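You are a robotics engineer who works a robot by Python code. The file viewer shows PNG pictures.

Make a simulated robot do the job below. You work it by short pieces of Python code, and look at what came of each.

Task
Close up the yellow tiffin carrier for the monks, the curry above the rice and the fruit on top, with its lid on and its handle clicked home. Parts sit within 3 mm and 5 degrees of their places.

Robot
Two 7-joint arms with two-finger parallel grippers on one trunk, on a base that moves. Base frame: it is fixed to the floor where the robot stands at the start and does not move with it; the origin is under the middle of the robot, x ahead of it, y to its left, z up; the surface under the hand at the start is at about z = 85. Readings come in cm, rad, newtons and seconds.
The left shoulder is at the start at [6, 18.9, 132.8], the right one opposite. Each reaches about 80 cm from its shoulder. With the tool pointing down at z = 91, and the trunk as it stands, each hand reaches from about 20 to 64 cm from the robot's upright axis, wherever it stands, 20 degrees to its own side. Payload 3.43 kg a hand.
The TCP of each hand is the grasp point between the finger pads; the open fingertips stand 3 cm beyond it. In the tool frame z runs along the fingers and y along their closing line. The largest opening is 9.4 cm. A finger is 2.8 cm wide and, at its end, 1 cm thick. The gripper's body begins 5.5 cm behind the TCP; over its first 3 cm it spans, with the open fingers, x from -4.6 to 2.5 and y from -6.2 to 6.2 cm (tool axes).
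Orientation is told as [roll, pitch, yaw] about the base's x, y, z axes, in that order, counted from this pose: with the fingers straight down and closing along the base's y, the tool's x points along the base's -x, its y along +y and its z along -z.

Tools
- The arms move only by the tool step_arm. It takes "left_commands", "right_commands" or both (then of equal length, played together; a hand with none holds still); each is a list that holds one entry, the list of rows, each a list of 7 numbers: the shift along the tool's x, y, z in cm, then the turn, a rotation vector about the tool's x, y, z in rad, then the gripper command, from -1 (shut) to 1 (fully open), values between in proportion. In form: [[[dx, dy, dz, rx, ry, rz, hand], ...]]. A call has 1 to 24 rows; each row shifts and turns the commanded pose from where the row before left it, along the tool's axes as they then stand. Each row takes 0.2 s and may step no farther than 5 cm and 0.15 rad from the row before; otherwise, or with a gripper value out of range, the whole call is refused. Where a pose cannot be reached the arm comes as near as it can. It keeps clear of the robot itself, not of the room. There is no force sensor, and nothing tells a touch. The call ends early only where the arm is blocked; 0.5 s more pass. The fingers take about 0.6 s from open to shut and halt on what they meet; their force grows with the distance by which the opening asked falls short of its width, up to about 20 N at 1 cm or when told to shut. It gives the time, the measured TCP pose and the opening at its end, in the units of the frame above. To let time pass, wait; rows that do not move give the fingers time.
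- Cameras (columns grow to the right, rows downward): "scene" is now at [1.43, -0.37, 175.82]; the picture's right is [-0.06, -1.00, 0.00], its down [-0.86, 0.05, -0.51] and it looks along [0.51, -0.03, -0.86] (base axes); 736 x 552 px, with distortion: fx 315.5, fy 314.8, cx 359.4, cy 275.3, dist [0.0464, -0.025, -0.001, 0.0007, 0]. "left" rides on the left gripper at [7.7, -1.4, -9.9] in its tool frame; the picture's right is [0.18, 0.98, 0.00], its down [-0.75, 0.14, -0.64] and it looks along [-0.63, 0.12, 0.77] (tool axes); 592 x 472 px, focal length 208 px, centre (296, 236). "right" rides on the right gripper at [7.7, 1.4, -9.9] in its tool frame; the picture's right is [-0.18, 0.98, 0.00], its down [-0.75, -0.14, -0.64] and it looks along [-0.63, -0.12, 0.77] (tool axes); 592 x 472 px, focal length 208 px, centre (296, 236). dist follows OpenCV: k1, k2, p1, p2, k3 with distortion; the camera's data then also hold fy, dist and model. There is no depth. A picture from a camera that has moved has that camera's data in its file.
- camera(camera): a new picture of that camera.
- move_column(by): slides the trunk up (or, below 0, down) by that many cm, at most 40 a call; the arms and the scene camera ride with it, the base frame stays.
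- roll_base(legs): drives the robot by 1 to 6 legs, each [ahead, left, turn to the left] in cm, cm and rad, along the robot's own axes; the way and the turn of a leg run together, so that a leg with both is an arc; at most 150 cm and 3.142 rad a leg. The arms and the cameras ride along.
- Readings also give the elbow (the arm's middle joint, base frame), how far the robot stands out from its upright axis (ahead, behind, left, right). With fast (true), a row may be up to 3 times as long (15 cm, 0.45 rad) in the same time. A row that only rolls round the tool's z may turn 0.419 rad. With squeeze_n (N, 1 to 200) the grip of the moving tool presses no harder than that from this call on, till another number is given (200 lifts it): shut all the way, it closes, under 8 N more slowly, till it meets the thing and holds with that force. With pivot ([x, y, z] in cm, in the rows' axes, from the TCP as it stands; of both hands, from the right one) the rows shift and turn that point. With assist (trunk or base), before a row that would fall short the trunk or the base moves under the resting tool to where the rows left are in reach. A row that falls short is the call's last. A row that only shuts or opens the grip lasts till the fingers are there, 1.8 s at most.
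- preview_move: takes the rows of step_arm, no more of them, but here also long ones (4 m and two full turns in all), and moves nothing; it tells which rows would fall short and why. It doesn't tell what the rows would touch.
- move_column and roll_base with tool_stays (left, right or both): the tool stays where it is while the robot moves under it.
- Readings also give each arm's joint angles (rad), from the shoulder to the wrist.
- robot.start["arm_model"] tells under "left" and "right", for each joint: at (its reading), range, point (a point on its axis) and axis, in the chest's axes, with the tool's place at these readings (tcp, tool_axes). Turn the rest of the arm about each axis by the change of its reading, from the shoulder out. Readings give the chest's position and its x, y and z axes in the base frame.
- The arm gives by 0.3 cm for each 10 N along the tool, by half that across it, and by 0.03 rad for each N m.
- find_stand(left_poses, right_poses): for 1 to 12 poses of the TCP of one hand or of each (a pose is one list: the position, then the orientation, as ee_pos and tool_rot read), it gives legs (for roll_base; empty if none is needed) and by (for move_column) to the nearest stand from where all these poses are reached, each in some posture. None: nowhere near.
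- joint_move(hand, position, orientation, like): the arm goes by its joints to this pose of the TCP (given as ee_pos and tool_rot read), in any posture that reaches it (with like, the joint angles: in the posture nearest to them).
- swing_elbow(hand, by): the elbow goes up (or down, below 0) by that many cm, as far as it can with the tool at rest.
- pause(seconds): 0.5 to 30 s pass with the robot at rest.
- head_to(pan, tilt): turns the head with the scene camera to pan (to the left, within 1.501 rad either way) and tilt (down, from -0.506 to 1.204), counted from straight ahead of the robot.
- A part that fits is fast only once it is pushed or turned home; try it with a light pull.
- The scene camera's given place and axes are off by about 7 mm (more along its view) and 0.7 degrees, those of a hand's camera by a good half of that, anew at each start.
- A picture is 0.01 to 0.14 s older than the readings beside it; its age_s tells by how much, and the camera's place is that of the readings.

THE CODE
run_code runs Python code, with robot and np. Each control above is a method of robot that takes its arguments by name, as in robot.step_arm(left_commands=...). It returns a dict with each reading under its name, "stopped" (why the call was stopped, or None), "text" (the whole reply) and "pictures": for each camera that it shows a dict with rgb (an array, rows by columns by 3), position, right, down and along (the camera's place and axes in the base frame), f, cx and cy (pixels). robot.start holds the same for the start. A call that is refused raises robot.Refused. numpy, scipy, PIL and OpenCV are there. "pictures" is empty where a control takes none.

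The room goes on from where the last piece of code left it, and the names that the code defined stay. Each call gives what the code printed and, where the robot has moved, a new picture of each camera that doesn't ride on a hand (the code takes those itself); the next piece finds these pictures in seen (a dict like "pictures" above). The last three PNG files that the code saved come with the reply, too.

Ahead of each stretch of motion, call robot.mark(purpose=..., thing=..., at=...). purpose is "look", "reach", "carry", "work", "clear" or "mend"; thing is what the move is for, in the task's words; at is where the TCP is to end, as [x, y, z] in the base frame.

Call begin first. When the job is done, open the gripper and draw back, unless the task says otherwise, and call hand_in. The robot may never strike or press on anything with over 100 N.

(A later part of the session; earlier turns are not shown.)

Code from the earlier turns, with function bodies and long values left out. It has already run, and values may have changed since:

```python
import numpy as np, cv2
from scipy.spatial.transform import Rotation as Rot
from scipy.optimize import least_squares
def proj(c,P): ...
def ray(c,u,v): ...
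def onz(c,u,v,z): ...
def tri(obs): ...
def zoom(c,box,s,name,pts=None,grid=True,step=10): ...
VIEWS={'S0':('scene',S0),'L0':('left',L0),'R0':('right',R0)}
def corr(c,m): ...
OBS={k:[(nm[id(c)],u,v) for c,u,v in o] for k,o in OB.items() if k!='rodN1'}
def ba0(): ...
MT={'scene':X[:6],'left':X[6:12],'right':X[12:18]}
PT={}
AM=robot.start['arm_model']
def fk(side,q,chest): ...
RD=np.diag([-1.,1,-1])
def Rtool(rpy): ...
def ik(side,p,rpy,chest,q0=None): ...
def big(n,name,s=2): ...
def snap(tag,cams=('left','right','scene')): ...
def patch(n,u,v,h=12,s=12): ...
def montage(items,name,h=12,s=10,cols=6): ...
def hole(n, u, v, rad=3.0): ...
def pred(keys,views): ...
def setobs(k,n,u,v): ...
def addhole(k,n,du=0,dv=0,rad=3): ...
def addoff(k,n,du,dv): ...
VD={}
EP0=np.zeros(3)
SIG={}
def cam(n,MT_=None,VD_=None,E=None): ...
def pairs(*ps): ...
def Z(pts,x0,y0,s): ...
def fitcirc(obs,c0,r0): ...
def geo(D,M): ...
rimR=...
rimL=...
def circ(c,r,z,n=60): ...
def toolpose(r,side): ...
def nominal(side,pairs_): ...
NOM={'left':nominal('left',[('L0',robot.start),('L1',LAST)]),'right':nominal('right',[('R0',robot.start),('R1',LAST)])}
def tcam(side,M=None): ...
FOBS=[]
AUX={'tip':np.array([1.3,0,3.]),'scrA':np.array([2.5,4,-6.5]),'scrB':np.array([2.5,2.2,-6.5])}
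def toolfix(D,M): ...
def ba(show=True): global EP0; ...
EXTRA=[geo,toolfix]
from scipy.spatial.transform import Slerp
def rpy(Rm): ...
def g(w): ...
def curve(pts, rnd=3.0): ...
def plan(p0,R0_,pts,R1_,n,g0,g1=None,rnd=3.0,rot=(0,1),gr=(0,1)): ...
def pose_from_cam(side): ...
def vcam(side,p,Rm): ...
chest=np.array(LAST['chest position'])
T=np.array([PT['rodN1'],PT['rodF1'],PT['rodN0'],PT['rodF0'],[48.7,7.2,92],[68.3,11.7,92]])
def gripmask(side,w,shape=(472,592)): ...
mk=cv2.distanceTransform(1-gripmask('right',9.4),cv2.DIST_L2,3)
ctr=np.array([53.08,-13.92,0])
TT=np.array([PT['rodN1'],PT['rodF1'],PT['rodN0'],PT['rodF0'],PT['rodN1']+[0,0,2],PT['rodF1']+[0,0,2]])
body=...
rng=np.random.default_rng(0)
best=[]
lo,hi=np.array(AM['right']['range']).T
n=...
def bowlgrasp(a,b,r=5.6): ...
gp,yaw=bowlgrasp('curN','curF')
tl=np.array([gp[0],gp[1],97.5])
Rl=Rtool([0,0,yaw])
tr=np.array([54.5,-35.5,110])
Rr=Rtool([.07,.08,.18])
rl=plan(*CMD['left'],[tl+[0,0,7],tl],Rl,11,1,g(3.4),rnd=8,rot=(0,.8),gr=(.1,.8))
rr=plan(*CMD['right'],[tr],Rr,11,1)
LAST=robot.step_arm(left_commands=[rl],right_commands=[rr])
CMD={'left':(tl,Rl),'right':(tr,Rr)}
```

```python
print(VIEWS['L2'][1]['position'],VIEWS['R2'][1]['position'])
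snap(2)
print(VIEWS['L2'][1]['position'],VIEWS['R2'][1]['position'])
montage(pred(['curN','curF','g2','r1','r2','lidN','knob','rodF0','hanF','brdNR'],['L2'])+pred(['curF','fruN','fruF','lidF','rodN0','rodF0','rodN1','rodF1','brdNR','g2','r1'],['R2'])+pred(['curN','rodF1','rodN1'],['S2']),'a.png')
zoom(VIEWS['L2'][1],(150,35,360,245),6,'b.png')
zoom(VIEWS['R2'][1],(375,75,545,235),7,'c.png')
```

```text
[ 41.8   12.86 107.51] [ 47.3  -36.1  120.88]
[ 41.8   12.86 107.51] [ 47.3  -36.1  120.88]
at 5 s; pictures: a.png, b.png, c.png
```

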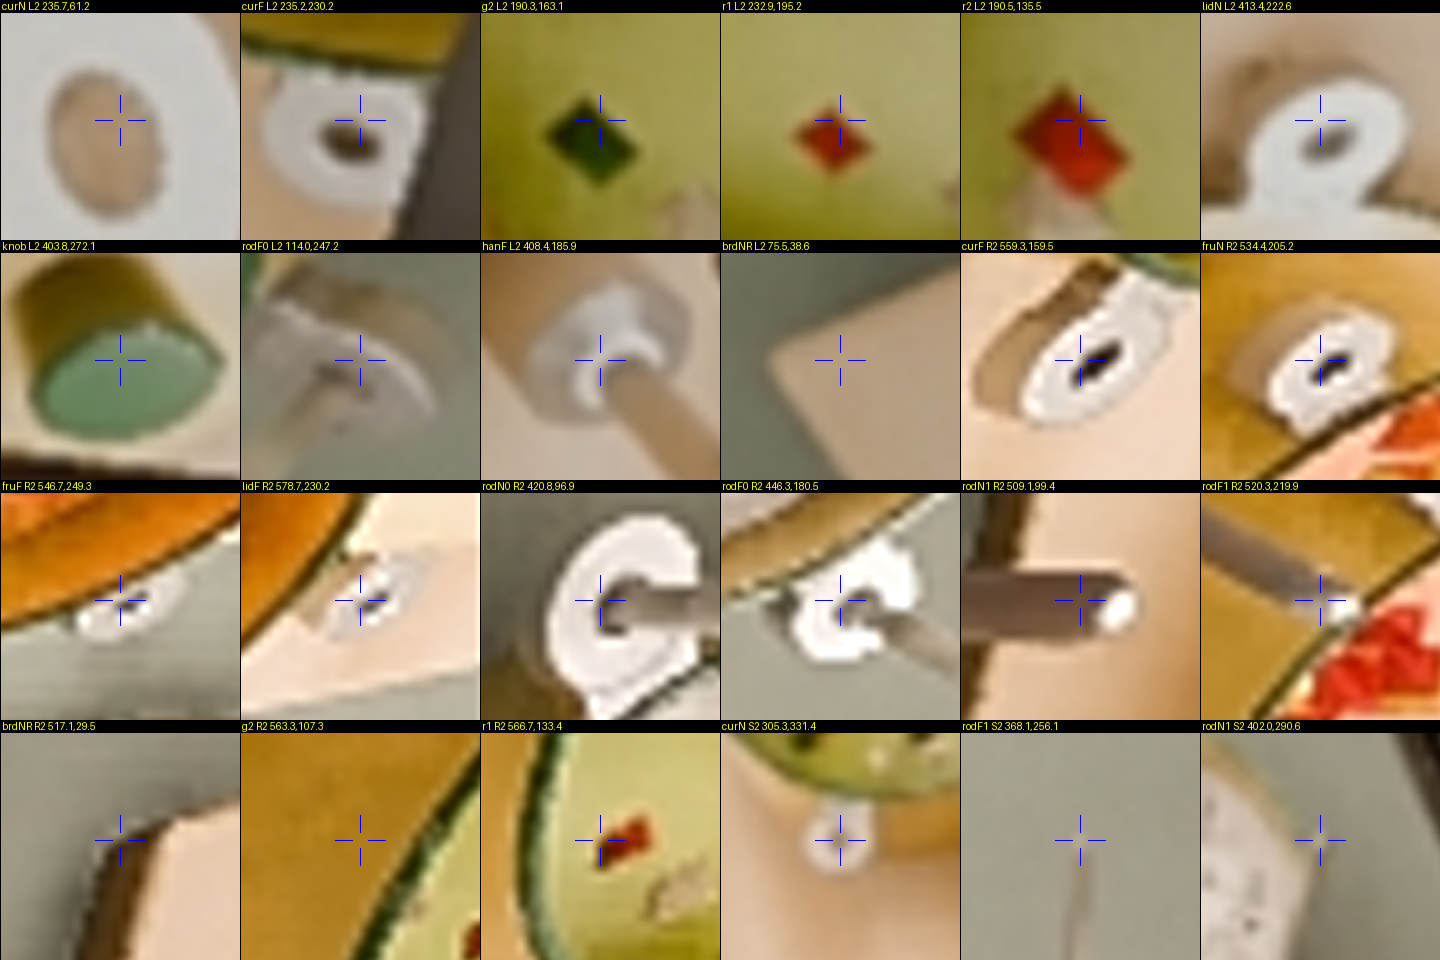

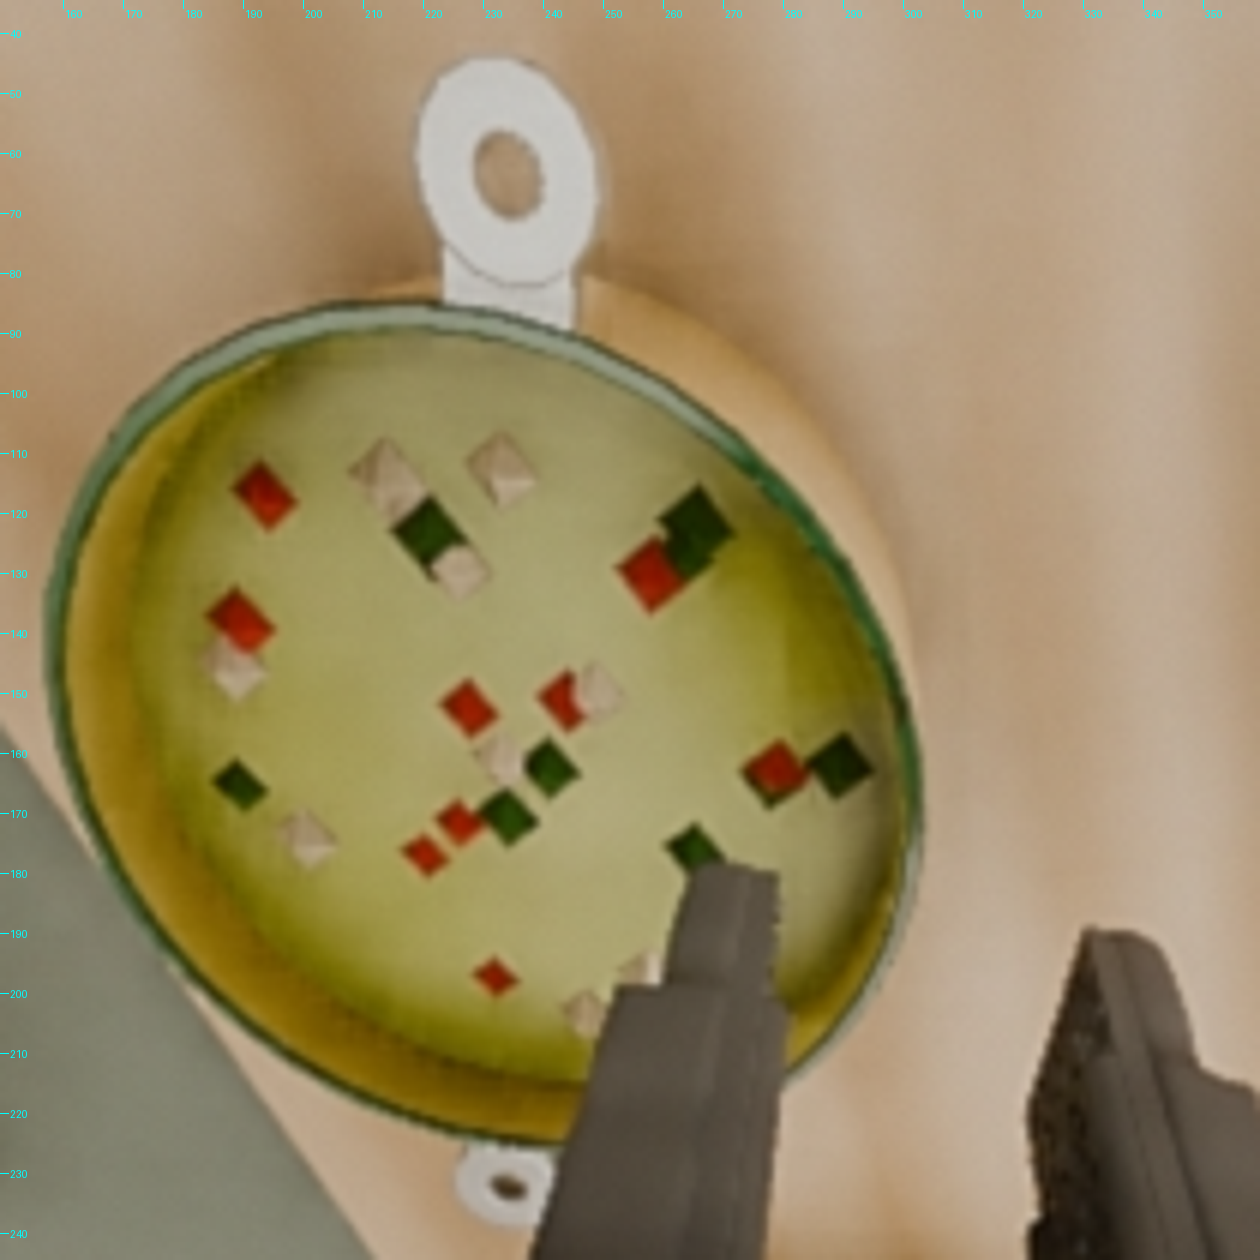

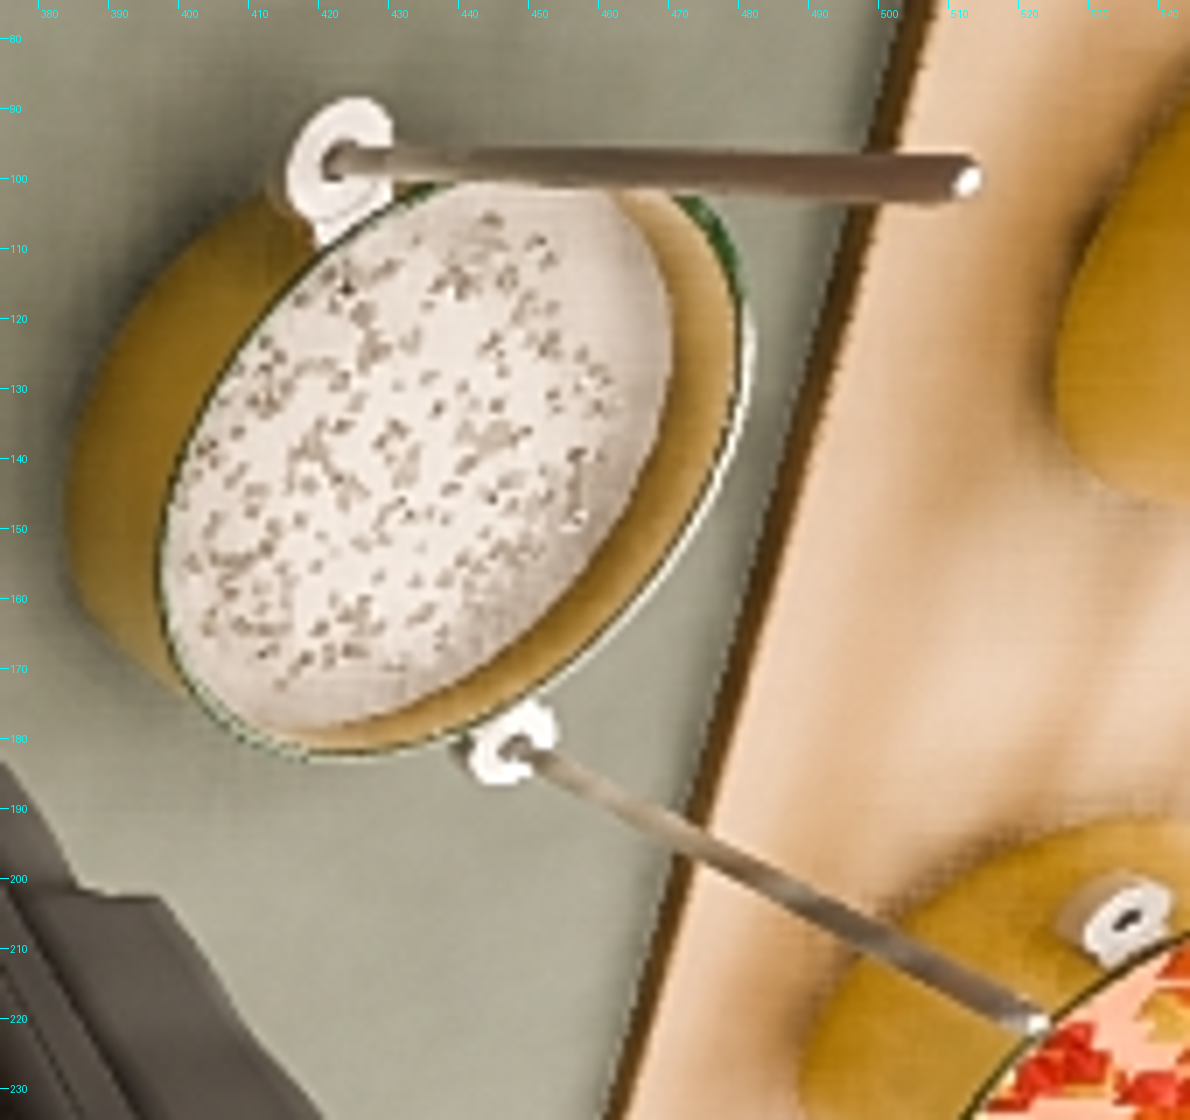

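```python
todo=[('curN','L2',-1.4,2.4),('curF','L2',-1,2.3),('g2','L2',-.8,2.3),('r1','L2',-.7,2.1),('r2','L2',-1,2.3),('lidN','L2',.7,2.3),('knob','L2',.7,2.2),('rodF0','L2',-2.2,1.7),('brdNR','L2',-7.2,-.3),
('curF','R2',1.5,.2),('fruN','R2',1.1,.6),('fruF','R2',1.1,.4),('lidF','R2',1.3,.4),('rodN0','R2',2.0,.5),('rodF0','R2',1.3,.8),('rodN1','R2',3.7,.9),('rodF1','R2',2.3,.8),('r1','R2',2.3,.3),('curN','S2',0,0)]
for k,n,du,dv in todo: addoff(k,n,du,dv)
setobs('hanF','L2',408.4+.7,185.9-.8); setobs('hanF','R0',490.3,157.8); SIG['hanF']=.8
for k in ('brdNR',): OBS[k]=[o for o in OBS[k] if o[0]!='L2']
FOBS+=[('left',1,1,3.4,331.3,189.2),('left',-1,1,3.4,320.4,218.5),('left',1,-1,3.4,279.0,180.0)]
ba()
pairs(('curN','curF'),('fruN','fruF'),('lidN','lidF'),('rodN0','rodF0'),('rodN1','rodF1'),('hanN','hanF'))
print({n:VD[n][:3] for n in VD})
rim2=Z([(400,316),(560,345),(700,425),(820,545),(900,700),(912,850),(850,1010),(480,1135),(330,1085),(180,960),(85,800),(55,620),(110,450),(240,345)],150,35,6)
x,e=fitcirc([('R1',rimR),('L1',rimL),('L2',rim2)],[49,7.4,90.3],5.5); print('rim',x,e)
for lab,pts in (('outer',[(400,301),(42,620),(922,820),(330,1095)]),('inner',[(400,332),(68,620),(902,820),(335,1075)])):
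    print(lab,[np.linalg.norm((onz(cam('L2'),u,v,x[2])-x[:3])[:2]).round(2) for u,v in Z(pts,150,35,6)])
print('food edge z', [ (z,[np.linalg.norm((onz(cam('L2'),u,v,z)-x[:3])[:2]).round(2) for u,v in Z([(130,620),(170,800),(300,975),(520,1082)],150,35,6)]) for z in (88.6,88.9,89.2)])
```

```text
scene [ 0.43 -0.25  0.68] [-0.39  0.48 -0.22] sd [0.32 0.34 0.22] [0.2  0.2  0.12]
left [-0.34  0.06 -0.23] [-0.48 -0.13 -0.11] sd [0.02 0.05 0.1 ] [0.09 0.08 0.06]
right [ 0.19 -0.48 -0.42] [0.2  0.08 0.04] sd [0.02 0.05 0.1 ] [0.08 0.07 0.06]
epoch [-0.05 -0.01  0.  ] cost 63.8
lidF [71.69 27.11 86.95] [0.11 0.08 0.14] S0(0.1,-0.1) L0(0.1,0.2) R0(0.1,0.1) L1(0.0,0.0) R1(-0.1,0.0) R2(-0.0,-0.0)
lidN [57.83 26.9  86.96] [0.09 0.07 0.14] L0(0.1,-0.1) R0(-0.0,-0.1) L1(0.1,-0.1) R1(0.1,0.1) S1(0.1,-0.1) L2(-0.1,-0.1)
knob [64.54 26.88 89.38] [0.11 0.08 0.14] S0(-0.6,0.2) L0(0.0,0.2) R0(-0.0,0.2) L1(-0.0,-0.1) R1(0.0,-0.2) S1(0.0,-0.0) L2(-0.2,0.0)
fruF [73.2  16.41 90.96] [0.1  0.07 0.12] S0(-0.1,0.2) L0(0.1,0.1) L1(0.3,0.1) R1(-0.2,0.2) S1(-0.1,0.1) R2(-0.0,0.0)
curF [55.38  5.75 90.94] [0.08 0.04 0.12] S0(0.2,-0.0) L0(-0.3,0.4) R0(0.1,0.0) L1(0.1,-0.2) R1(-0.1,0.0) S1(0.1,0.2) L2(0.1,-0.1) R2(0.1,0.2)
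curN [41.85  8.65 90.95] [0.07 0.04 0.12] S0(-0.0,-0.1) L0(-0.1,-0.0) R0(0.0,0.1) L1(-0.0,0.0) R1(-0.1,-0.1) S1(0.1,-0.2) L2(0.1,-0.1) S2(0.0,-0.0)
hanN [38.39 20.83 88.04] [0.11 0.14 0.26] S0(-0.0,-1.0) L0(0.2,-0.0) R0(-0.2,-0.4)
g1 [49.85  9.48 89.57] [0.08 0.05 0.13] S0(0.1,-0.0) L0(-0.0,-0.1) R0(-0.2,-0.0) L1(0.1,0.1) R1(0.2,-0.0) S1(0.1,-0.1)
g2 [48.71  2.86 89.59] [0.07 0.04 0.12] S0(0.0,0.1) L0(0.1,-0.1) R0(-0.0,0.0) L1(0.1,0.1) R1(0.0,0.0) S1(-0.0,-0.2) L2(-0.1,-0.1)
r1 [51.98  5.95 89.63] [0.07 0.04 0.12] S0(0.2,-0.1) L0(-0.0,0.1) R0(0.1,-0.0) L1(-0.0,-0.1) R1(0.2,0.0) S1(-0.2,0.9) L2(-0.1,0.1) R2(-0.2,0.0)
r2 [46.44  3.66 89.57] [0.07 0.04 0.12] S0(0.0,-0.0) L0(0.0,-0.4) R0(-0.0,-0.1) L1(-0.0,0.4) R1(0.1,0.1) S1(-0.1,-0.1) L2(-0.1,-0.0)
rodN0 [ 47.3  -17.86  89.88] [0.07 0.05 0.12] S0(-0.2,0.1) L0(0.1,-0.1) R0(0.1,0.1) L1(-0.1,-0.6) R1(0.2,0.4) S1(0.1,-0.1) R2(0.1,-0.1)
rodF0 [58.57 -9.82 89.88] [0.07 0.05 0.12] L0(-0.5,-0.3) R0(0.0,-0.1) L1(-0.6,-0.5) R1(-0.1,0.0) S1(-0.0,-0.0) L2(0.7,0.3) R2(0.2,-0.3)
rodF1 [ 58.56  -9.82 102.49] [0.07 0.04 0.11] L0(0.1,0.1) R0(-0.1,-0.1) L1(0.1,0.4) R1(0.0,0.1) R2(-0.0,-0.0)
brdNR [40.26 -4.93 85.38] [0.1  0.09 0.24] S0(-0.1,-0.5) L0(0.2,-0.4) R0(-0.1,0.2)
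brdNL [32.67 28.17 85.68] [0.09 0.13 0.22] S0(-0.6,0.0) L0(-0.4,0.2) R0(-0.1,-0.2)
brdFL [73.34 37.47 85.97] [0.35 0.3  0.36] L0(0.0,-0.2) R0(0.0,0.2)
fruN [63.05  6.94 90.96] [0.09 0.06 0.12] R1(-0.1,0.0) S1(0.0,-0.1) S0(0.2,0.1) R2(0.1,-0.1)
rodN1 [ 47.29 -17.85 102.49] [0.06 0.04 0.11] R1(-0.3,0.1) R0(0.1,0.1) S0(-0.4,-1.7) R2(-0.0,-0.1)
hanF [51.66 23.7  88.31] [0.32 0.4  0.61] L2(-0.0,-0.1) R0(0.0,0.3)
tip [1.37 0.09 3.01] [0.02 0.03 0.06] 
scrA [ 2.42  3.95 -6.38] [0.05 0.04 0.08] 
scrB [ 2.42  2.17 -6.38] [0.05 0.02 0.08] 
curN [48.61  7.2  90.94] 13.84 -12.1 -0.0
fruN [68.12 11.68 90.96] 13.88 43.0 0.01
lidN [64.76 27.01 86.96] 13.86 0.9 -0.01
rodN0 [ 52.93 -13.84  89.88] 13.84 35.5 0.0
rodN1 [ 52.93 -13.84 102.49] 13.83 35.5 0.0
hanN [45.02 22.26 88.17] 13.58 12.2 0.27
{'L0': array([-0.01,  0.01, -0.03]), 'L1': array([ 0.06,  0.  , -0.  ]), 'R0': array([ 0.02,  0.01, -0.01]), 'R1': array([-0.04,  0.11,  0.01]), 'S0': array([ 0.01, -0.  ,  0.  ]), 'S1': array([-0.,  0.,  0.]), 'L2': array([-0.  , -0.06,  0.04]), 'R2': array([-0.01, -0.04, -0.  ]), 'S2': array([ 0., -0.,  0.])}
rim [48.58  7.2  91.17  5.63] 0.08403125631760804
outer [np.float64(5.71), np.float64(5.82), np.float64(5.72), np.float64(6.02)]
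inner [np.float64(5.44), np.float64(5.53), np.float64(5.45), np.float64(5.59)]
food edge z [(88.6, [np.float64(5.9), np.float64(6.1), np.float64(6.34), np.float64(6.42)]), (88.9, [np.float64(5.77), np.float64(5.9), np.float64(6.11), np.float64(6.19)]), (89.2, [np.float64(5.63), np.float64(5.71), np.float64(5.88), np.float64(5.96)])]
at 5 s; pictures: none, as the robot has not moved
```

```python
GR={'left':3.4,'right':9.4}
def go(pts,o,n,w=None,side='left',rnd=3.0,rot=(0,1),gr=(0,1),tail=0,show=True,**kw):
    global LAST
    p0,R0_=pose_from_cam(side); R1_=R0_ if o is None else (Rtool(o) if np.shape(o)==(3,) else o)
    w=GR[side] if w is None else w
    rows=plan(p0,R0_,pts,R1_,n,g(GR[side]),g(w),rnd,rot,gr)+[[0,0,0,0,0,0,g(w)]]*tail
    pv=robot.preview_move(**{side+'_commands':[rows]})['text']
    if 'every row is in reach' not in pv and 'assist' not in kw: print('NOT MOVED:',pv); return
    LAST=robot.step_arm(**{side+'_commands':[rows]},**kw); GR[side]=w
    p,Rm=pose_from_cam(side)
    print('stopped',LAST['stopped'],'t',LAST['time_s'],'read',LAST[side+'_ee_pos'],LAST[side+'_tool_rot'],'w',LAST[side+'_grip_width'],'| cam',p,rpy(Rm)*1000,'err',p-pts[-1])
gp,yaw=bowlgrasp('curN','curF',5.52); print(gp,yaw)
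go([np.array([gp[0],gp[1],93.0])],[0,0,yaw],5,w=2.6)
snap(3); big('L3','a.png')
montage(pred(['curN','curF','g2','r1','r2','lidN','rodF0','hanF'],['L3'])+pred(['curF','rodN0','rodN1','rodF1'],['R3']),'b.png')
zoom(VIEWS['L3'][1],(130,20,360,280),5,'c.png')
```

```text
[49.77 12.59 90.94] -0.21115788442014313
stopped None t 6.7 read [49.85, 12.73, 93.04] [0.0, 0.002, -0.213] w 2.57 | cam [49.76 12.82 92.99] [   1.06    3.17 -211.81] err [-0.01  0.22 -0.01]
at 7 s; pictures: scene, a.png, b.png, c.png
```

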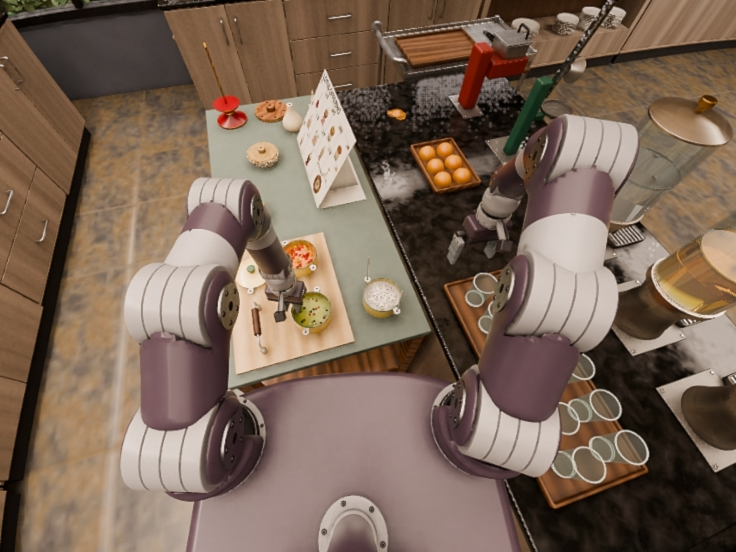

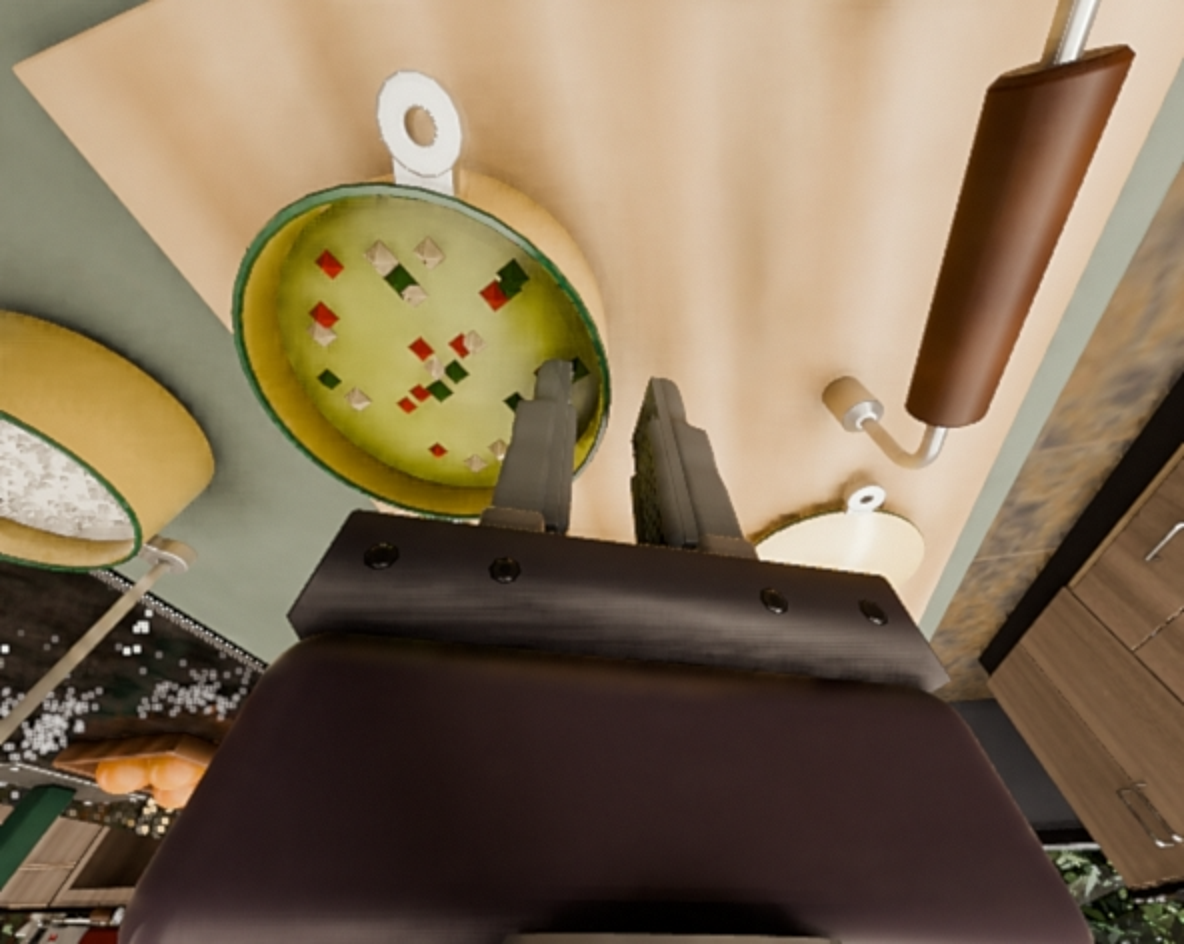

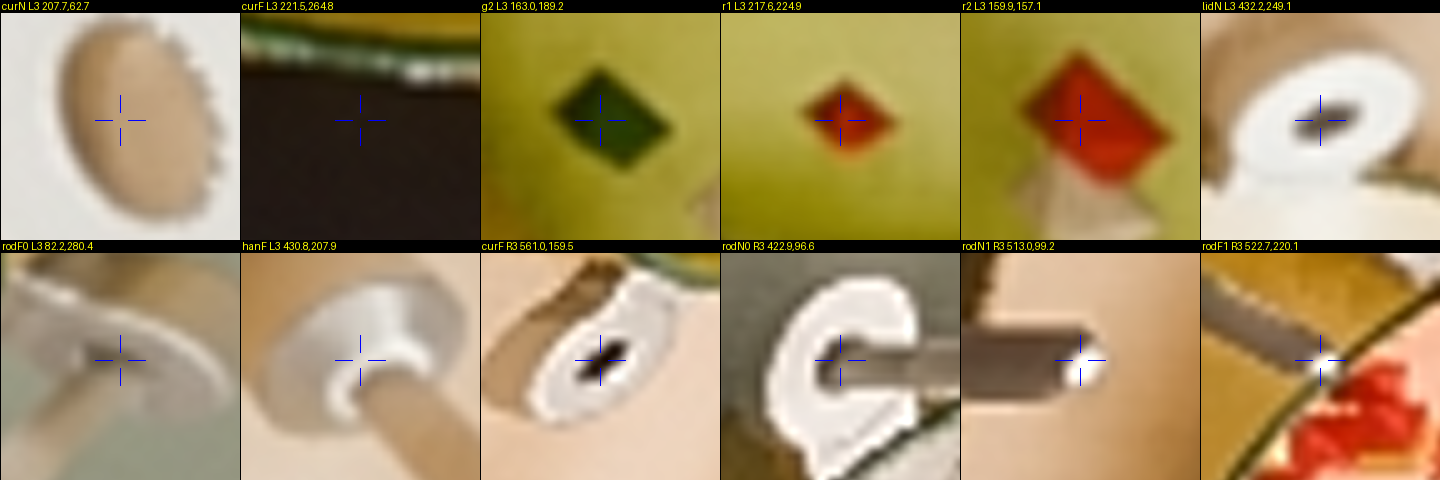

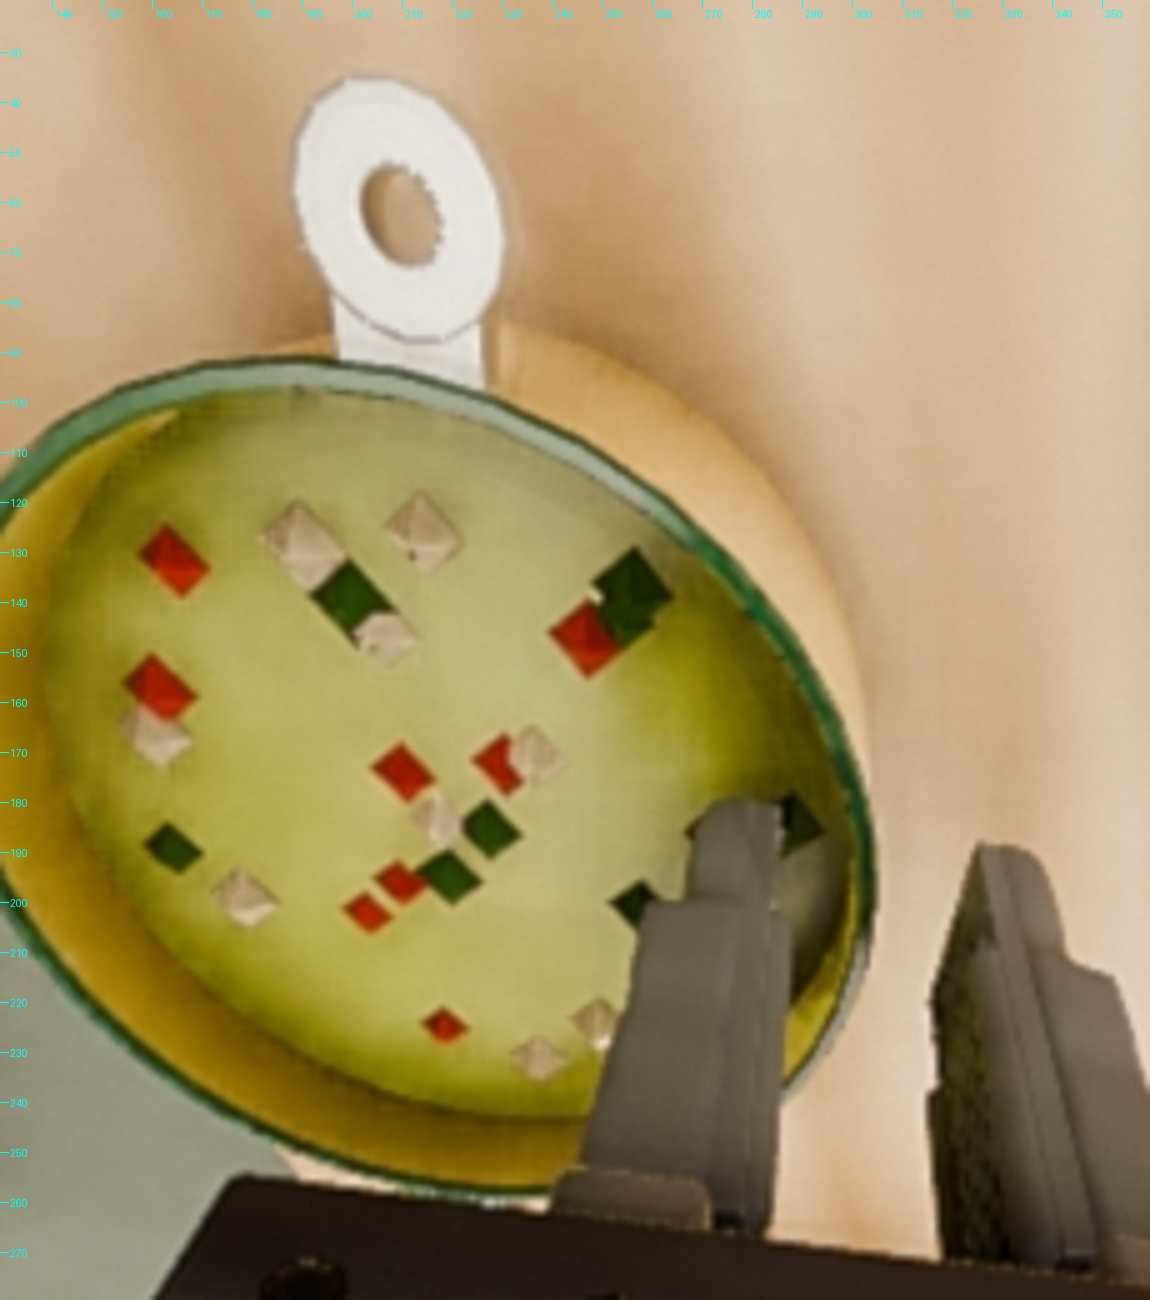

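```python
for k,n,du,dv in [('curN','L3',2.1,0),('g2','L3',1.2,0),('r1','L3',1,-.2),('r2','L3',1.6,-.1),('lidN','L3',.7,.1),('hanF','L3',.6,0),('curF','R3',.2,.1),('rodN0','R3',-.1,.5),('rodN1','R3',.1,.8),('rodF1','R3',.2,.4)]: addoff(k,n,du,dv)
SIG[('rodF0','L2')]=1.5
import inspect
VP=[.07,.0015]
def ba(show=True,quiet=False):
    global EP0
    keys=[k for k in OBS if len(OBS[k])>1]; vs=sorted({o[0] for k in keys for o in OBS[k]})
    for k in keys:
        if k not in PT: PT[k]=tri([(cam(n),u,v) for n,u,v in OBS[k]])[0]
    allk=keys+list(AUX)
    X0=np.concatenate([MT['scene'],MT['left'],MT['right'],EP0]+[VD.get(n,np.zeros(6)) for n in vs]+[PT[k] for k in allk])
    o=21+6*len(vs)
    byv={n:np.array([(i,u,v,SIG.get((k,n),SIG.get(k,.3))) for i,k in enumerate(keys) for m,u,v in OBS[k] if m==n]) for n in vs}
    def un(X): return {'scene':X[:6],'left':X[6:12],'right':X[12:18]},{n:X[21+6*i:27+6*i] for i,n in enumerate(vs)},X[18:21],X[o:].reshape(-1,3)
    def res(X):
        M,V,E,P=un(X)
        r=[X[0:3]/.5,X[3:6]/.008,X[6:9]/.3,X[9:12]/.005,X[12:15]/.3,X[15:18]/.005,E/[.15,.15,.003]]
        for n in vs:
            r+= [V[n][:3]/VP[0],V[n][3:]/VP[1]]; a=byv[n]
            r.append(((proj(cam(n,M,V,E),P[a[:,0].astype(int)])-a[:,1:3])/a[:,3:4]).ravel())
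        D=dict(zip(allk,P))
        for f in EXTRA: r.append(np.atleast_1d(f(D,M)))
        return np.concatenate(r)
    s=least_squares(res,X0,loss='soft_l1',f_scale=2.5,x_scale='jac',max_nfev=12)
    M,V,E,P=un(s.x); MT.update(M); VD.update(V); EP0=E; PT.update(dict(zip(allk,P)))
    sd=np.sqrt(np.diag(np.linalg.inv(s.jac.T@s.jac)))
    for i,(k,m) in enumerate(M.items()):
        if i: print(k,m[:3],np.degrees(m[3:]),'sd',sd[6*i:6*i+3],np.degrees(sd[6*i+3:6*i+6]))
    print('cost',round(s.cost,1),'dof',len(s.fun)-len(s.x))
    if show:
        for i,k in enumerate(allk):
            if show is True or k in show: print(k,PT[k],sd[o+3*i:o+3*i+3],' '.join('%s(%.1f,%.1f)'%(n,*(proj(cam(n),PT[k])[0]-[u,v])) for n,u,v in OBS.get(k,[])))
ba(['curN','curF','g2','r1','r2','rodN1','rodF1','tip'])
def toolfromview(n):
    side=VIEWS[n][0]; c=cam(n); t=tcam(side)
    Rm=np.stack([c['right'],c['down'],c['along']],1)@np.stack([t['right'],t['down'],t['along']],1).T
    return c['position']-Rm@t['position'],Rm
rim3=Z([(290,372),(480,405),(640,495),(770,615),(845,760),(866,900),(830,1030),(480,1190),(330,1160),(150,1065),(30,925),(60,440),(170,390)],130,20,5)
x,e=fitcirc([('R1',rimR),('L2',rim2),('L3',rim3)],[49,7.4,90.3],5.5); print('rim',x,e)
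p,Rm=toolfromview('L3'); print('tool',p,rpy(Rm)*1000)
for k in ('curN','curF','g2','r2','r1'): print(k,Rm.T@(PT[k]-p))
print('rim c',Rm.T@(x[:3]-p))
print('food edge z', [ (z,[float(np.linalg.norm((onz(cam('L3'),u,v,z)-x[:3])[:2]).round(2)) for u,v in Z([(45,650),(90,850),(250,1030),(500,1118)],130,20,5)]) for z in (89.2,89.4,89.6)])
print('rim radii',[float(np.linalg.norm((onz(cam('L3'),u,v,x[2])-x[:3])[:2]).round(2)) for u,v in Z([(290,355),(290,390),(878,900),(853,900)],130,20,5)])
```

```text
left [-0.34  0.07 -0.25] [-0.48 -0.13 -0.12] sd [0.02 0.05 0.1 ] [0.1  0.08 0.06]
right [ 0.19 -0.47 -0.43] [0.23 0.08 0.02] sd [0.02 0.05 0.1 ] [0.09 0.07 0.07]
cost 59.3 dof 226
curF [55.38  5.78 90.93] [0.07 0.05 0.11] S0(0.2,-0.0) L0(-0.3,0.4) R0(0.1,-0.0) L1(0.0,-0.2) R1(-0.1,-0.0) S1(0.1,0.2) L2(0.2,-0.1) R2(0.1,0.2) R3(-0.0,0.1)
curN [41.84  8.68 90.93] [0.07 0.04 0.12] S0(-0.0,-0.1) L0(-0.0,-0.1) R0(0.0,0.0) L1(0.0,0.0) R1(-0.1,-0.1) S1(0.0,-0.2) L2(0.1,-0.1) S2(0.0,-0.0) L3(-0.0,0.0)
g2 [48.71  2.88 89.59] [0.07 0.05 0.12] S0(0.0,0.1) L0(0.1,-0.1) R0(-0.0,-0.0) L1(0.0,0.1) R1(0.0,0.0) S1(-0.0,-0.2) L2(-0.1,0.0) L3(0.0,-0.1)
r1 [51.98  5.97 89.62] [0.07 0.05 0.12] S0(0.2,-0.1) L0(-0.1,0.1) R0(0.1,-0.0) L1(-0.1,-0.1) R1(0.2,-0.0) S1(-0.2,0.9) L2(-0.1,0.1) R2(-0.2,0.0) L3(0.0,0.1)
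r2 [46.44  3.69 89.55] [0.07 0.05 0.12] S0(0.0,-0.0) L0(0.0,-0.4) R0(-0.0,-0.2) L1(-0.0,0.3) R1(0.1,0.1) S1(-0.1,-0.1) L2(0.0,0.0) L3(-0.1,-0.0)
rodF1 [ 58.58  -9.8  102.48] [0.07 0.05 0.11] L0(0.2,0.2) R0(-0.0,-0.1) L1(0.1,0.4) R1(0.1,0.1) R2(-0.0,0.0) R3(-0.0,0.0)
rodN1 [ 47.31 -17.84 102.48] [0.06 0.04 0.11] R1(-0.2,0.1) R0(0.0,0.1) S0(-0.3,-1.7) R2(-0.0,-0.0) R3(-0.0,-0.1)
tip [1.37 0.1  3.01] [0.02 0.03 0.06] 
rim [48.58  7.18 91.25  5.62] 0.051235221345404765
tool [49.75 12.77 92.99] [   0.61    3.34 -211.6 ]
curN [ 6.87 -5.66  2.08]
curF [-6.98 -5.66  2.03]
g2 [-1.07 -9.89  3.39]
r2 [ 1.32 -9.58  3.43]
r1 [-3.62 -6.18  3.35]
rim c [-0.03 -5.72  1.74]
food edge z [(89.2, [5.61, 5.84, 6.04, 5.91]), (89.4, [5.51, 5.67, 5.83, 5.72]), (89.6, [5.41, 5.51, 5.62, 5.53])]
rim radii [5.77, 5.49, 5.83, 5.5]
at 7 s; pictures: none, as the robot has not moved
```

```python
def rows_(rows,side='left',**kw):
    global LAST
    LAST=robot.step_arm(**{side+'_commands':[[[float(x) for x in r] for r in rows]]},**kw)
    p,Rm=pose_from_cam(side)
    print('stopped',LAST['stopped'],'t',LAST['time_s'],'read',LAST[side+'_ee_pos'],LAST[side+'_tool_rot'],'w',LAST[side+'_grip_width'],'| cam',p,rpy(Rm)*1000)
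rows_([[0,-.18,.18,0,0,0,g(1.6)],[0,0,0,0,0,0,g(.8)],[0,0,0,0,0,0,-1],[0,0,0,0,0,0,-1]]); GR['left']=0
snap(4)
robot.mark(purpose="carry",thing="curry bowl",at=[49.7,-9.35,98.3])
rows_([[0,0,-d,0,0,0,-1] for d in (.25,.6,.9,.8,.45)])
snap(5); big('L4','a.png'); big('L5','b.png'); zoom(VIEWS['R5'][1],(492,20,592,220),6,'c.png')
```

```text
stopped None t 7.7 read [49.72, 12.54, 92.83] [0.0, 0.002, -0.211] w 0.61 | cam [49.75 12.53 92.81] [   2.8     5.37 -211.35]
stopped None t 9.2 read [49.85, 12.55, 95.9] [0.005, 0.003, -0.213] w 0.6 | cam [49.86 12.55 95.87] [   5.45    5.62 -213.54]
at 9 s; pictures: scene, a.png, b.png, c.png
```

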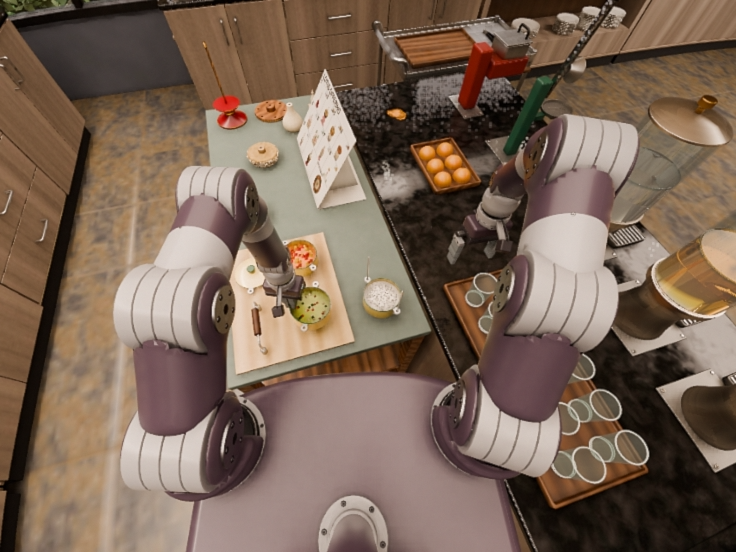

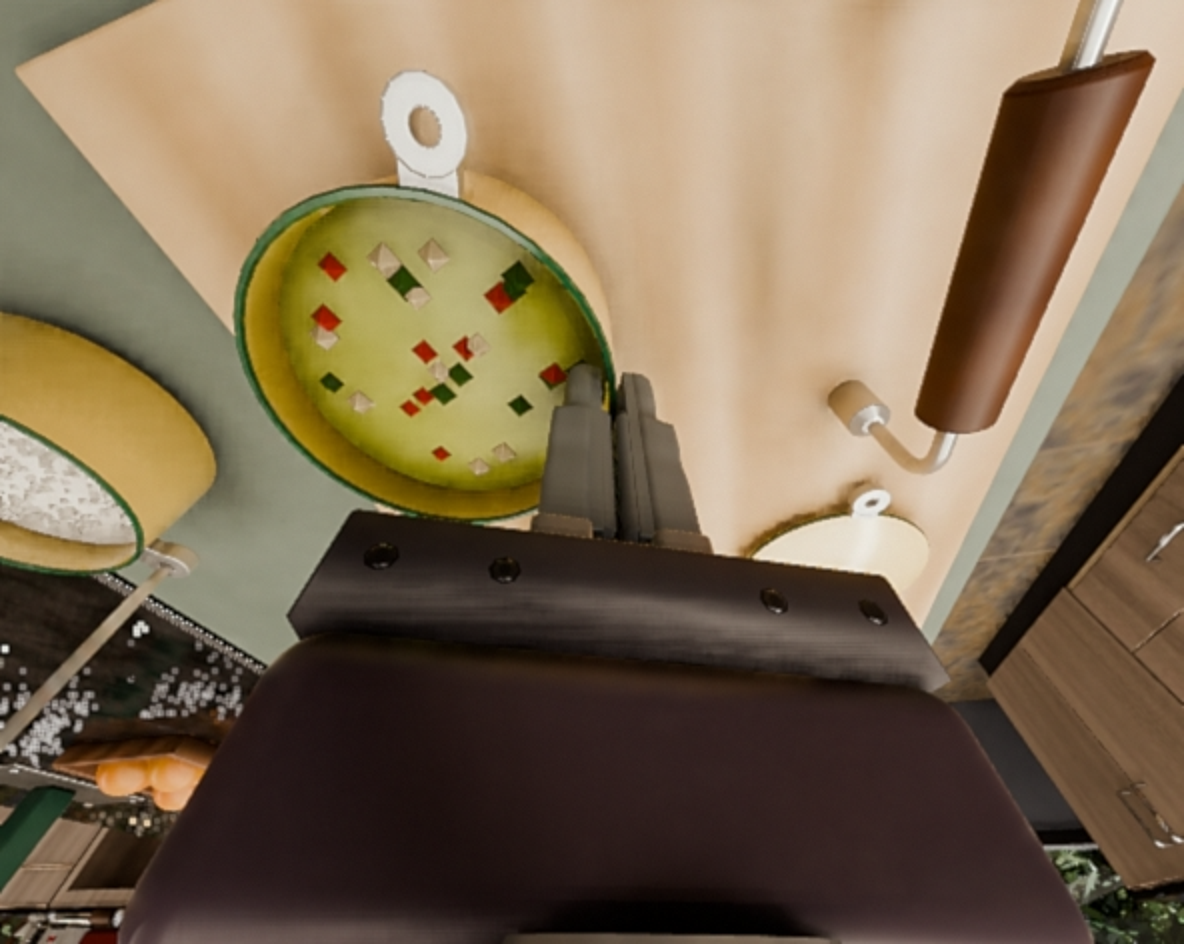

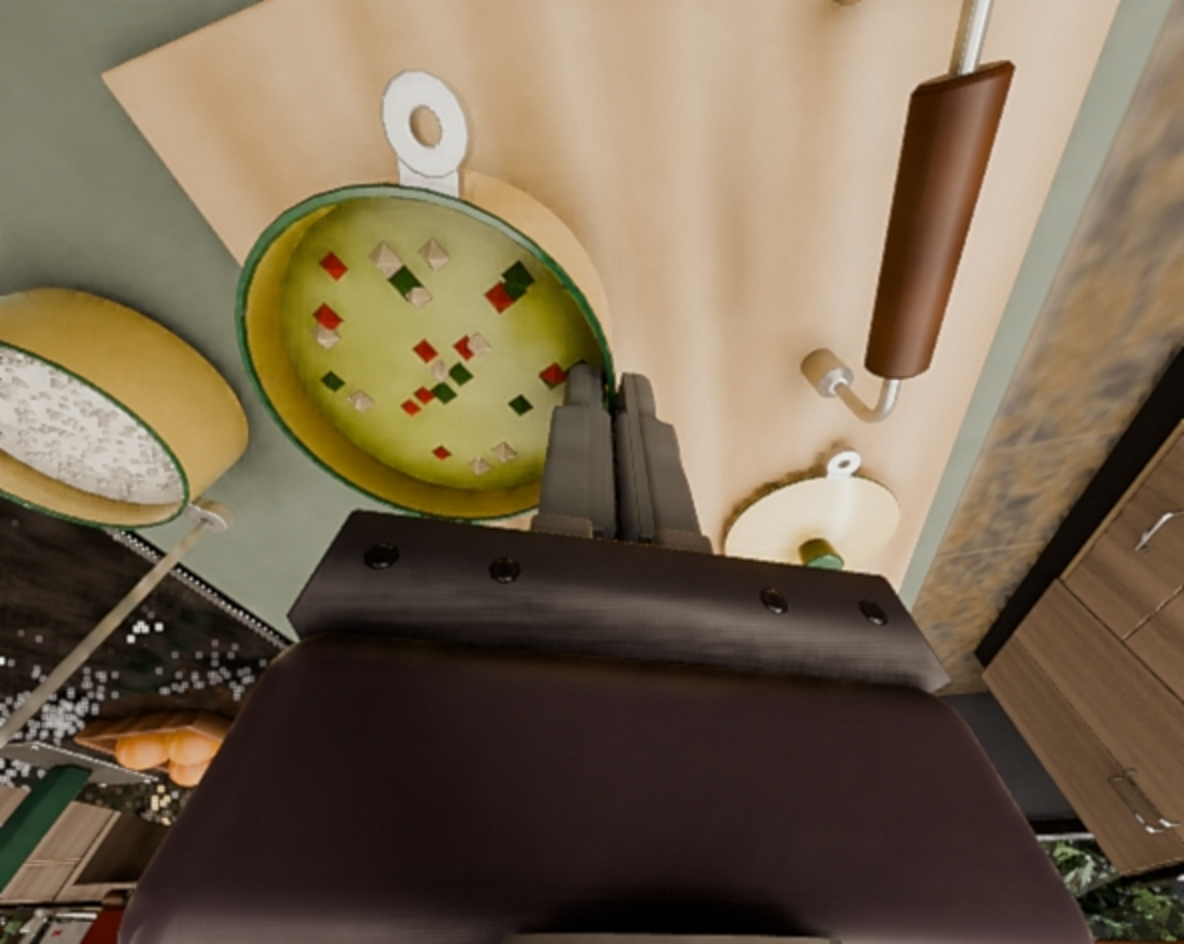

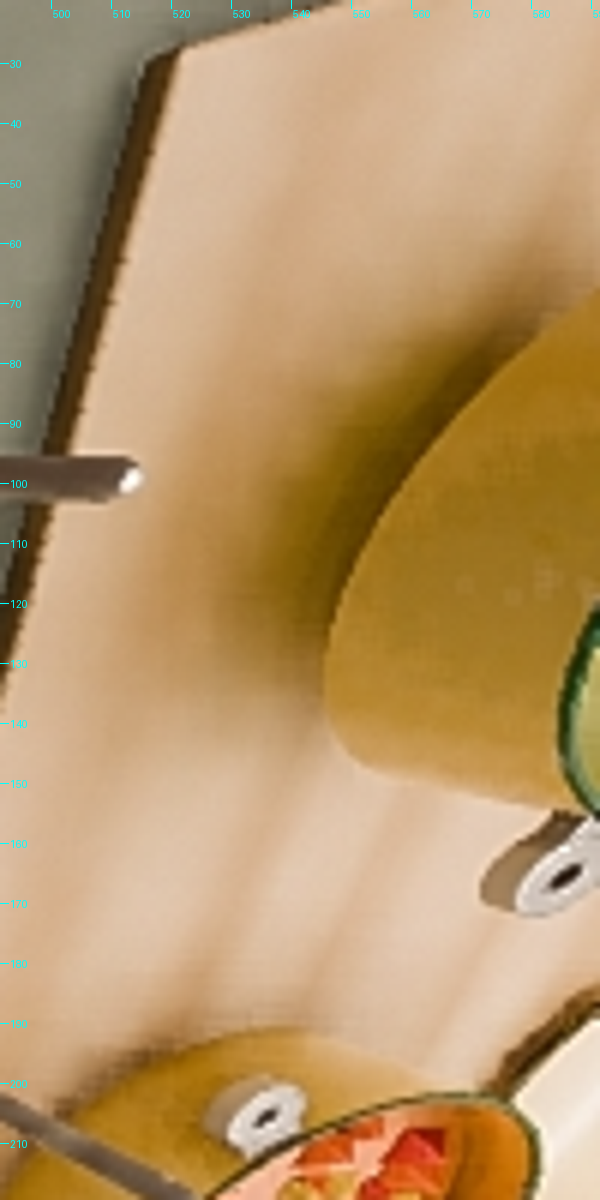

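```python
def track(n0,n1,u,v,h=12,du=0,dv=0,srch=6):
    s=4
    a=patch(n0,u,v,h,s); b=patch(n1,u+du,v+dv,h+srch,s)
    m=cv2.matchTemplate(b,a,cv2.TM_CCOEFF_NORMED); _,mx,_,(x,y)=cv2.minMaxLoc(m)
    fx=fy=0
    if 0<x<m.shape[1]-1 and 0<y<m.shape[0]-1:
        fx=.5*(m[y,x-1]-m[y,x+1])/(m[y,x-1]-2*m[y,x]+m[y,x+1]); fy=.5*(m[y-1,x]-m[y+1,x])/(m[y-1,x]-2*m[y,x]+m[y+1,x])
    return u+du+(x+fx)/s-srch, v+dv+(y+fy)/s-srch, mx
def getobs(k,n): return [o[1:] for o in OBS[k] if o[0]==n][0]
def pnp(model,obs,c,x0=None,sig=.2):
    # model: name->point; small rigid motion about the centroid
    ks=list(obs); P=np.array([model[k] for k in ks]); c0=P.mean(0); UV=np.array([obs[k][:2] for k in ks])
    f=lambda x,Q:(Q-c0)@Rot.from_rotvec(x[3:]).as_matrix().T+c0+x[:3]
    s=least_squares(lambda x:np.r_[((proj(c,f(x,P))-UV)/sig).ravel(),x[:3]/1,x[3:]/.1],np.zeros(6))
    return {k:f(s.x,np.array(v)) for k,v in model.items()},s.x,np.abs(s.fun[:-6]*sig).max()
p,Rm=toolfromview('L3'); tc=tcam('left')
M3={k:Rm.T@(PT[k]-p) for k in('curN','curF','g2','r1','r2')}; M3['rimc']=Rm.T@(x[:3]-p)
o3={k:getobs(k,'L3') for k in('curN','g2','r1','r2')}
for k,uv in {'a':(164.3,131.3),'b':(213.8,125.6),'c':(210,173.4),'d':(178.3,198.7),'e':(246.8,147),'f':(237,231)}.items():
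    d=ray(tc,*uv); M3[k]=tc['position']+d*(3.39-tc['position'][2])/d[2]; o3[k]=uv
for n in('L4','L5'):
    ob={k:track('L3',n,*uv,h=13 if k=='curN' else 8,du=2,dv=1) for k,uv in o3.items()}
    HELD,xx,e=pnp(M3,ob,tc); print(n,xx[:3],np.degrees(xx[3:]),e,HELD['curN'],HELD['curF'],ob['curN'])
def aim(hN,hF,tN,tF,zc,tilt=None):
    # upright tool pose that puts the held pair over the target pair, their mid at height zc
    dh=RD@(hF-hN); dt=tF-tN; yaw=np.arctan2(dt[1],dt[0])-np.arctan2(dh[1],dh[0])
    Rm=Rtool([0,0,yaw]); m=(tN+tF)/2; m[2]=zc
    return m-Rm@(hN+hF)/2,yaw
print(aim(HELD['curN'],HELD['curF'],PT['rodN1'],PT['rodF1'],104.4))
```

```text
L4 [ 0.02  0.17 -0.19] [-0.12 -0.04 -0.03] 0.4604165925871371 [ 6.89 -5.5   1.89] [-6.96 -5.49  1.84] (np.float32(212.10132), np.float32(63.018097), 0.9933941960334778)
L5 [ 0.02  0.17 -0.14] [-0.54 -0.12  0.02] 0.40486889251101843 [ 6.89 -5.5   1.94] [-6.96 -5.5   1.87] (np.float32(212.44153), np.float32(62.913033), 0.9811471700668335)
(array([ 49.72,  -9.36, 106.31]), np.float64(0.6199336481292592))
at 9 s; pictures: none, as the robot has not moved
```

```python
tp,yaw=aim(HELD['curN'],HELD['curF'],PT['rodN1'],PT['rodF1'],104.4)
p0,R0_=pose_from_cam('left')
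pts=[np.array([49.8,9,111.3]),np.array([tp[0],tp[1],111.3]),tp]
cv=curve([p0]+pts,7); print(cv[::3])
go(pts,[0,0,yaw],22,rnd=7,rot=(.1,.75))
snap(6); big('L6','a.png'); zoom(VIEWS['R6'][1],(392,50,592,280),6,'b.png')
```

```text
[[ 49.86  12.55  95.87]
 [ 49.82  10.01 106.29]
 [ 49.81   8.76 108.48]
 [ 49.79   7.   110.05]
 [ 49.78   4.75 110.99]
 [ 49.77   2.   111.3 ]
 [ 49.74  -4.22 111.21]
 [ 49.73  -6.47 110.73]
 [ 49.73  -8.07 109.83]
 [ 49.72  -9.04 108.53]
 [ 49.72  -9.36 106.81]]
stopped None t 14.1 read [49.55, -9.33, 106.4] [-0.004, 0.01, 0.618] w 0.6 | cam [ 49.7   -9.39 106.46] [ -4.09   8.88 618.26] err [-0.02 -0.04  0.15]
at 14 s; pictures: scene, a.png, b.png
```

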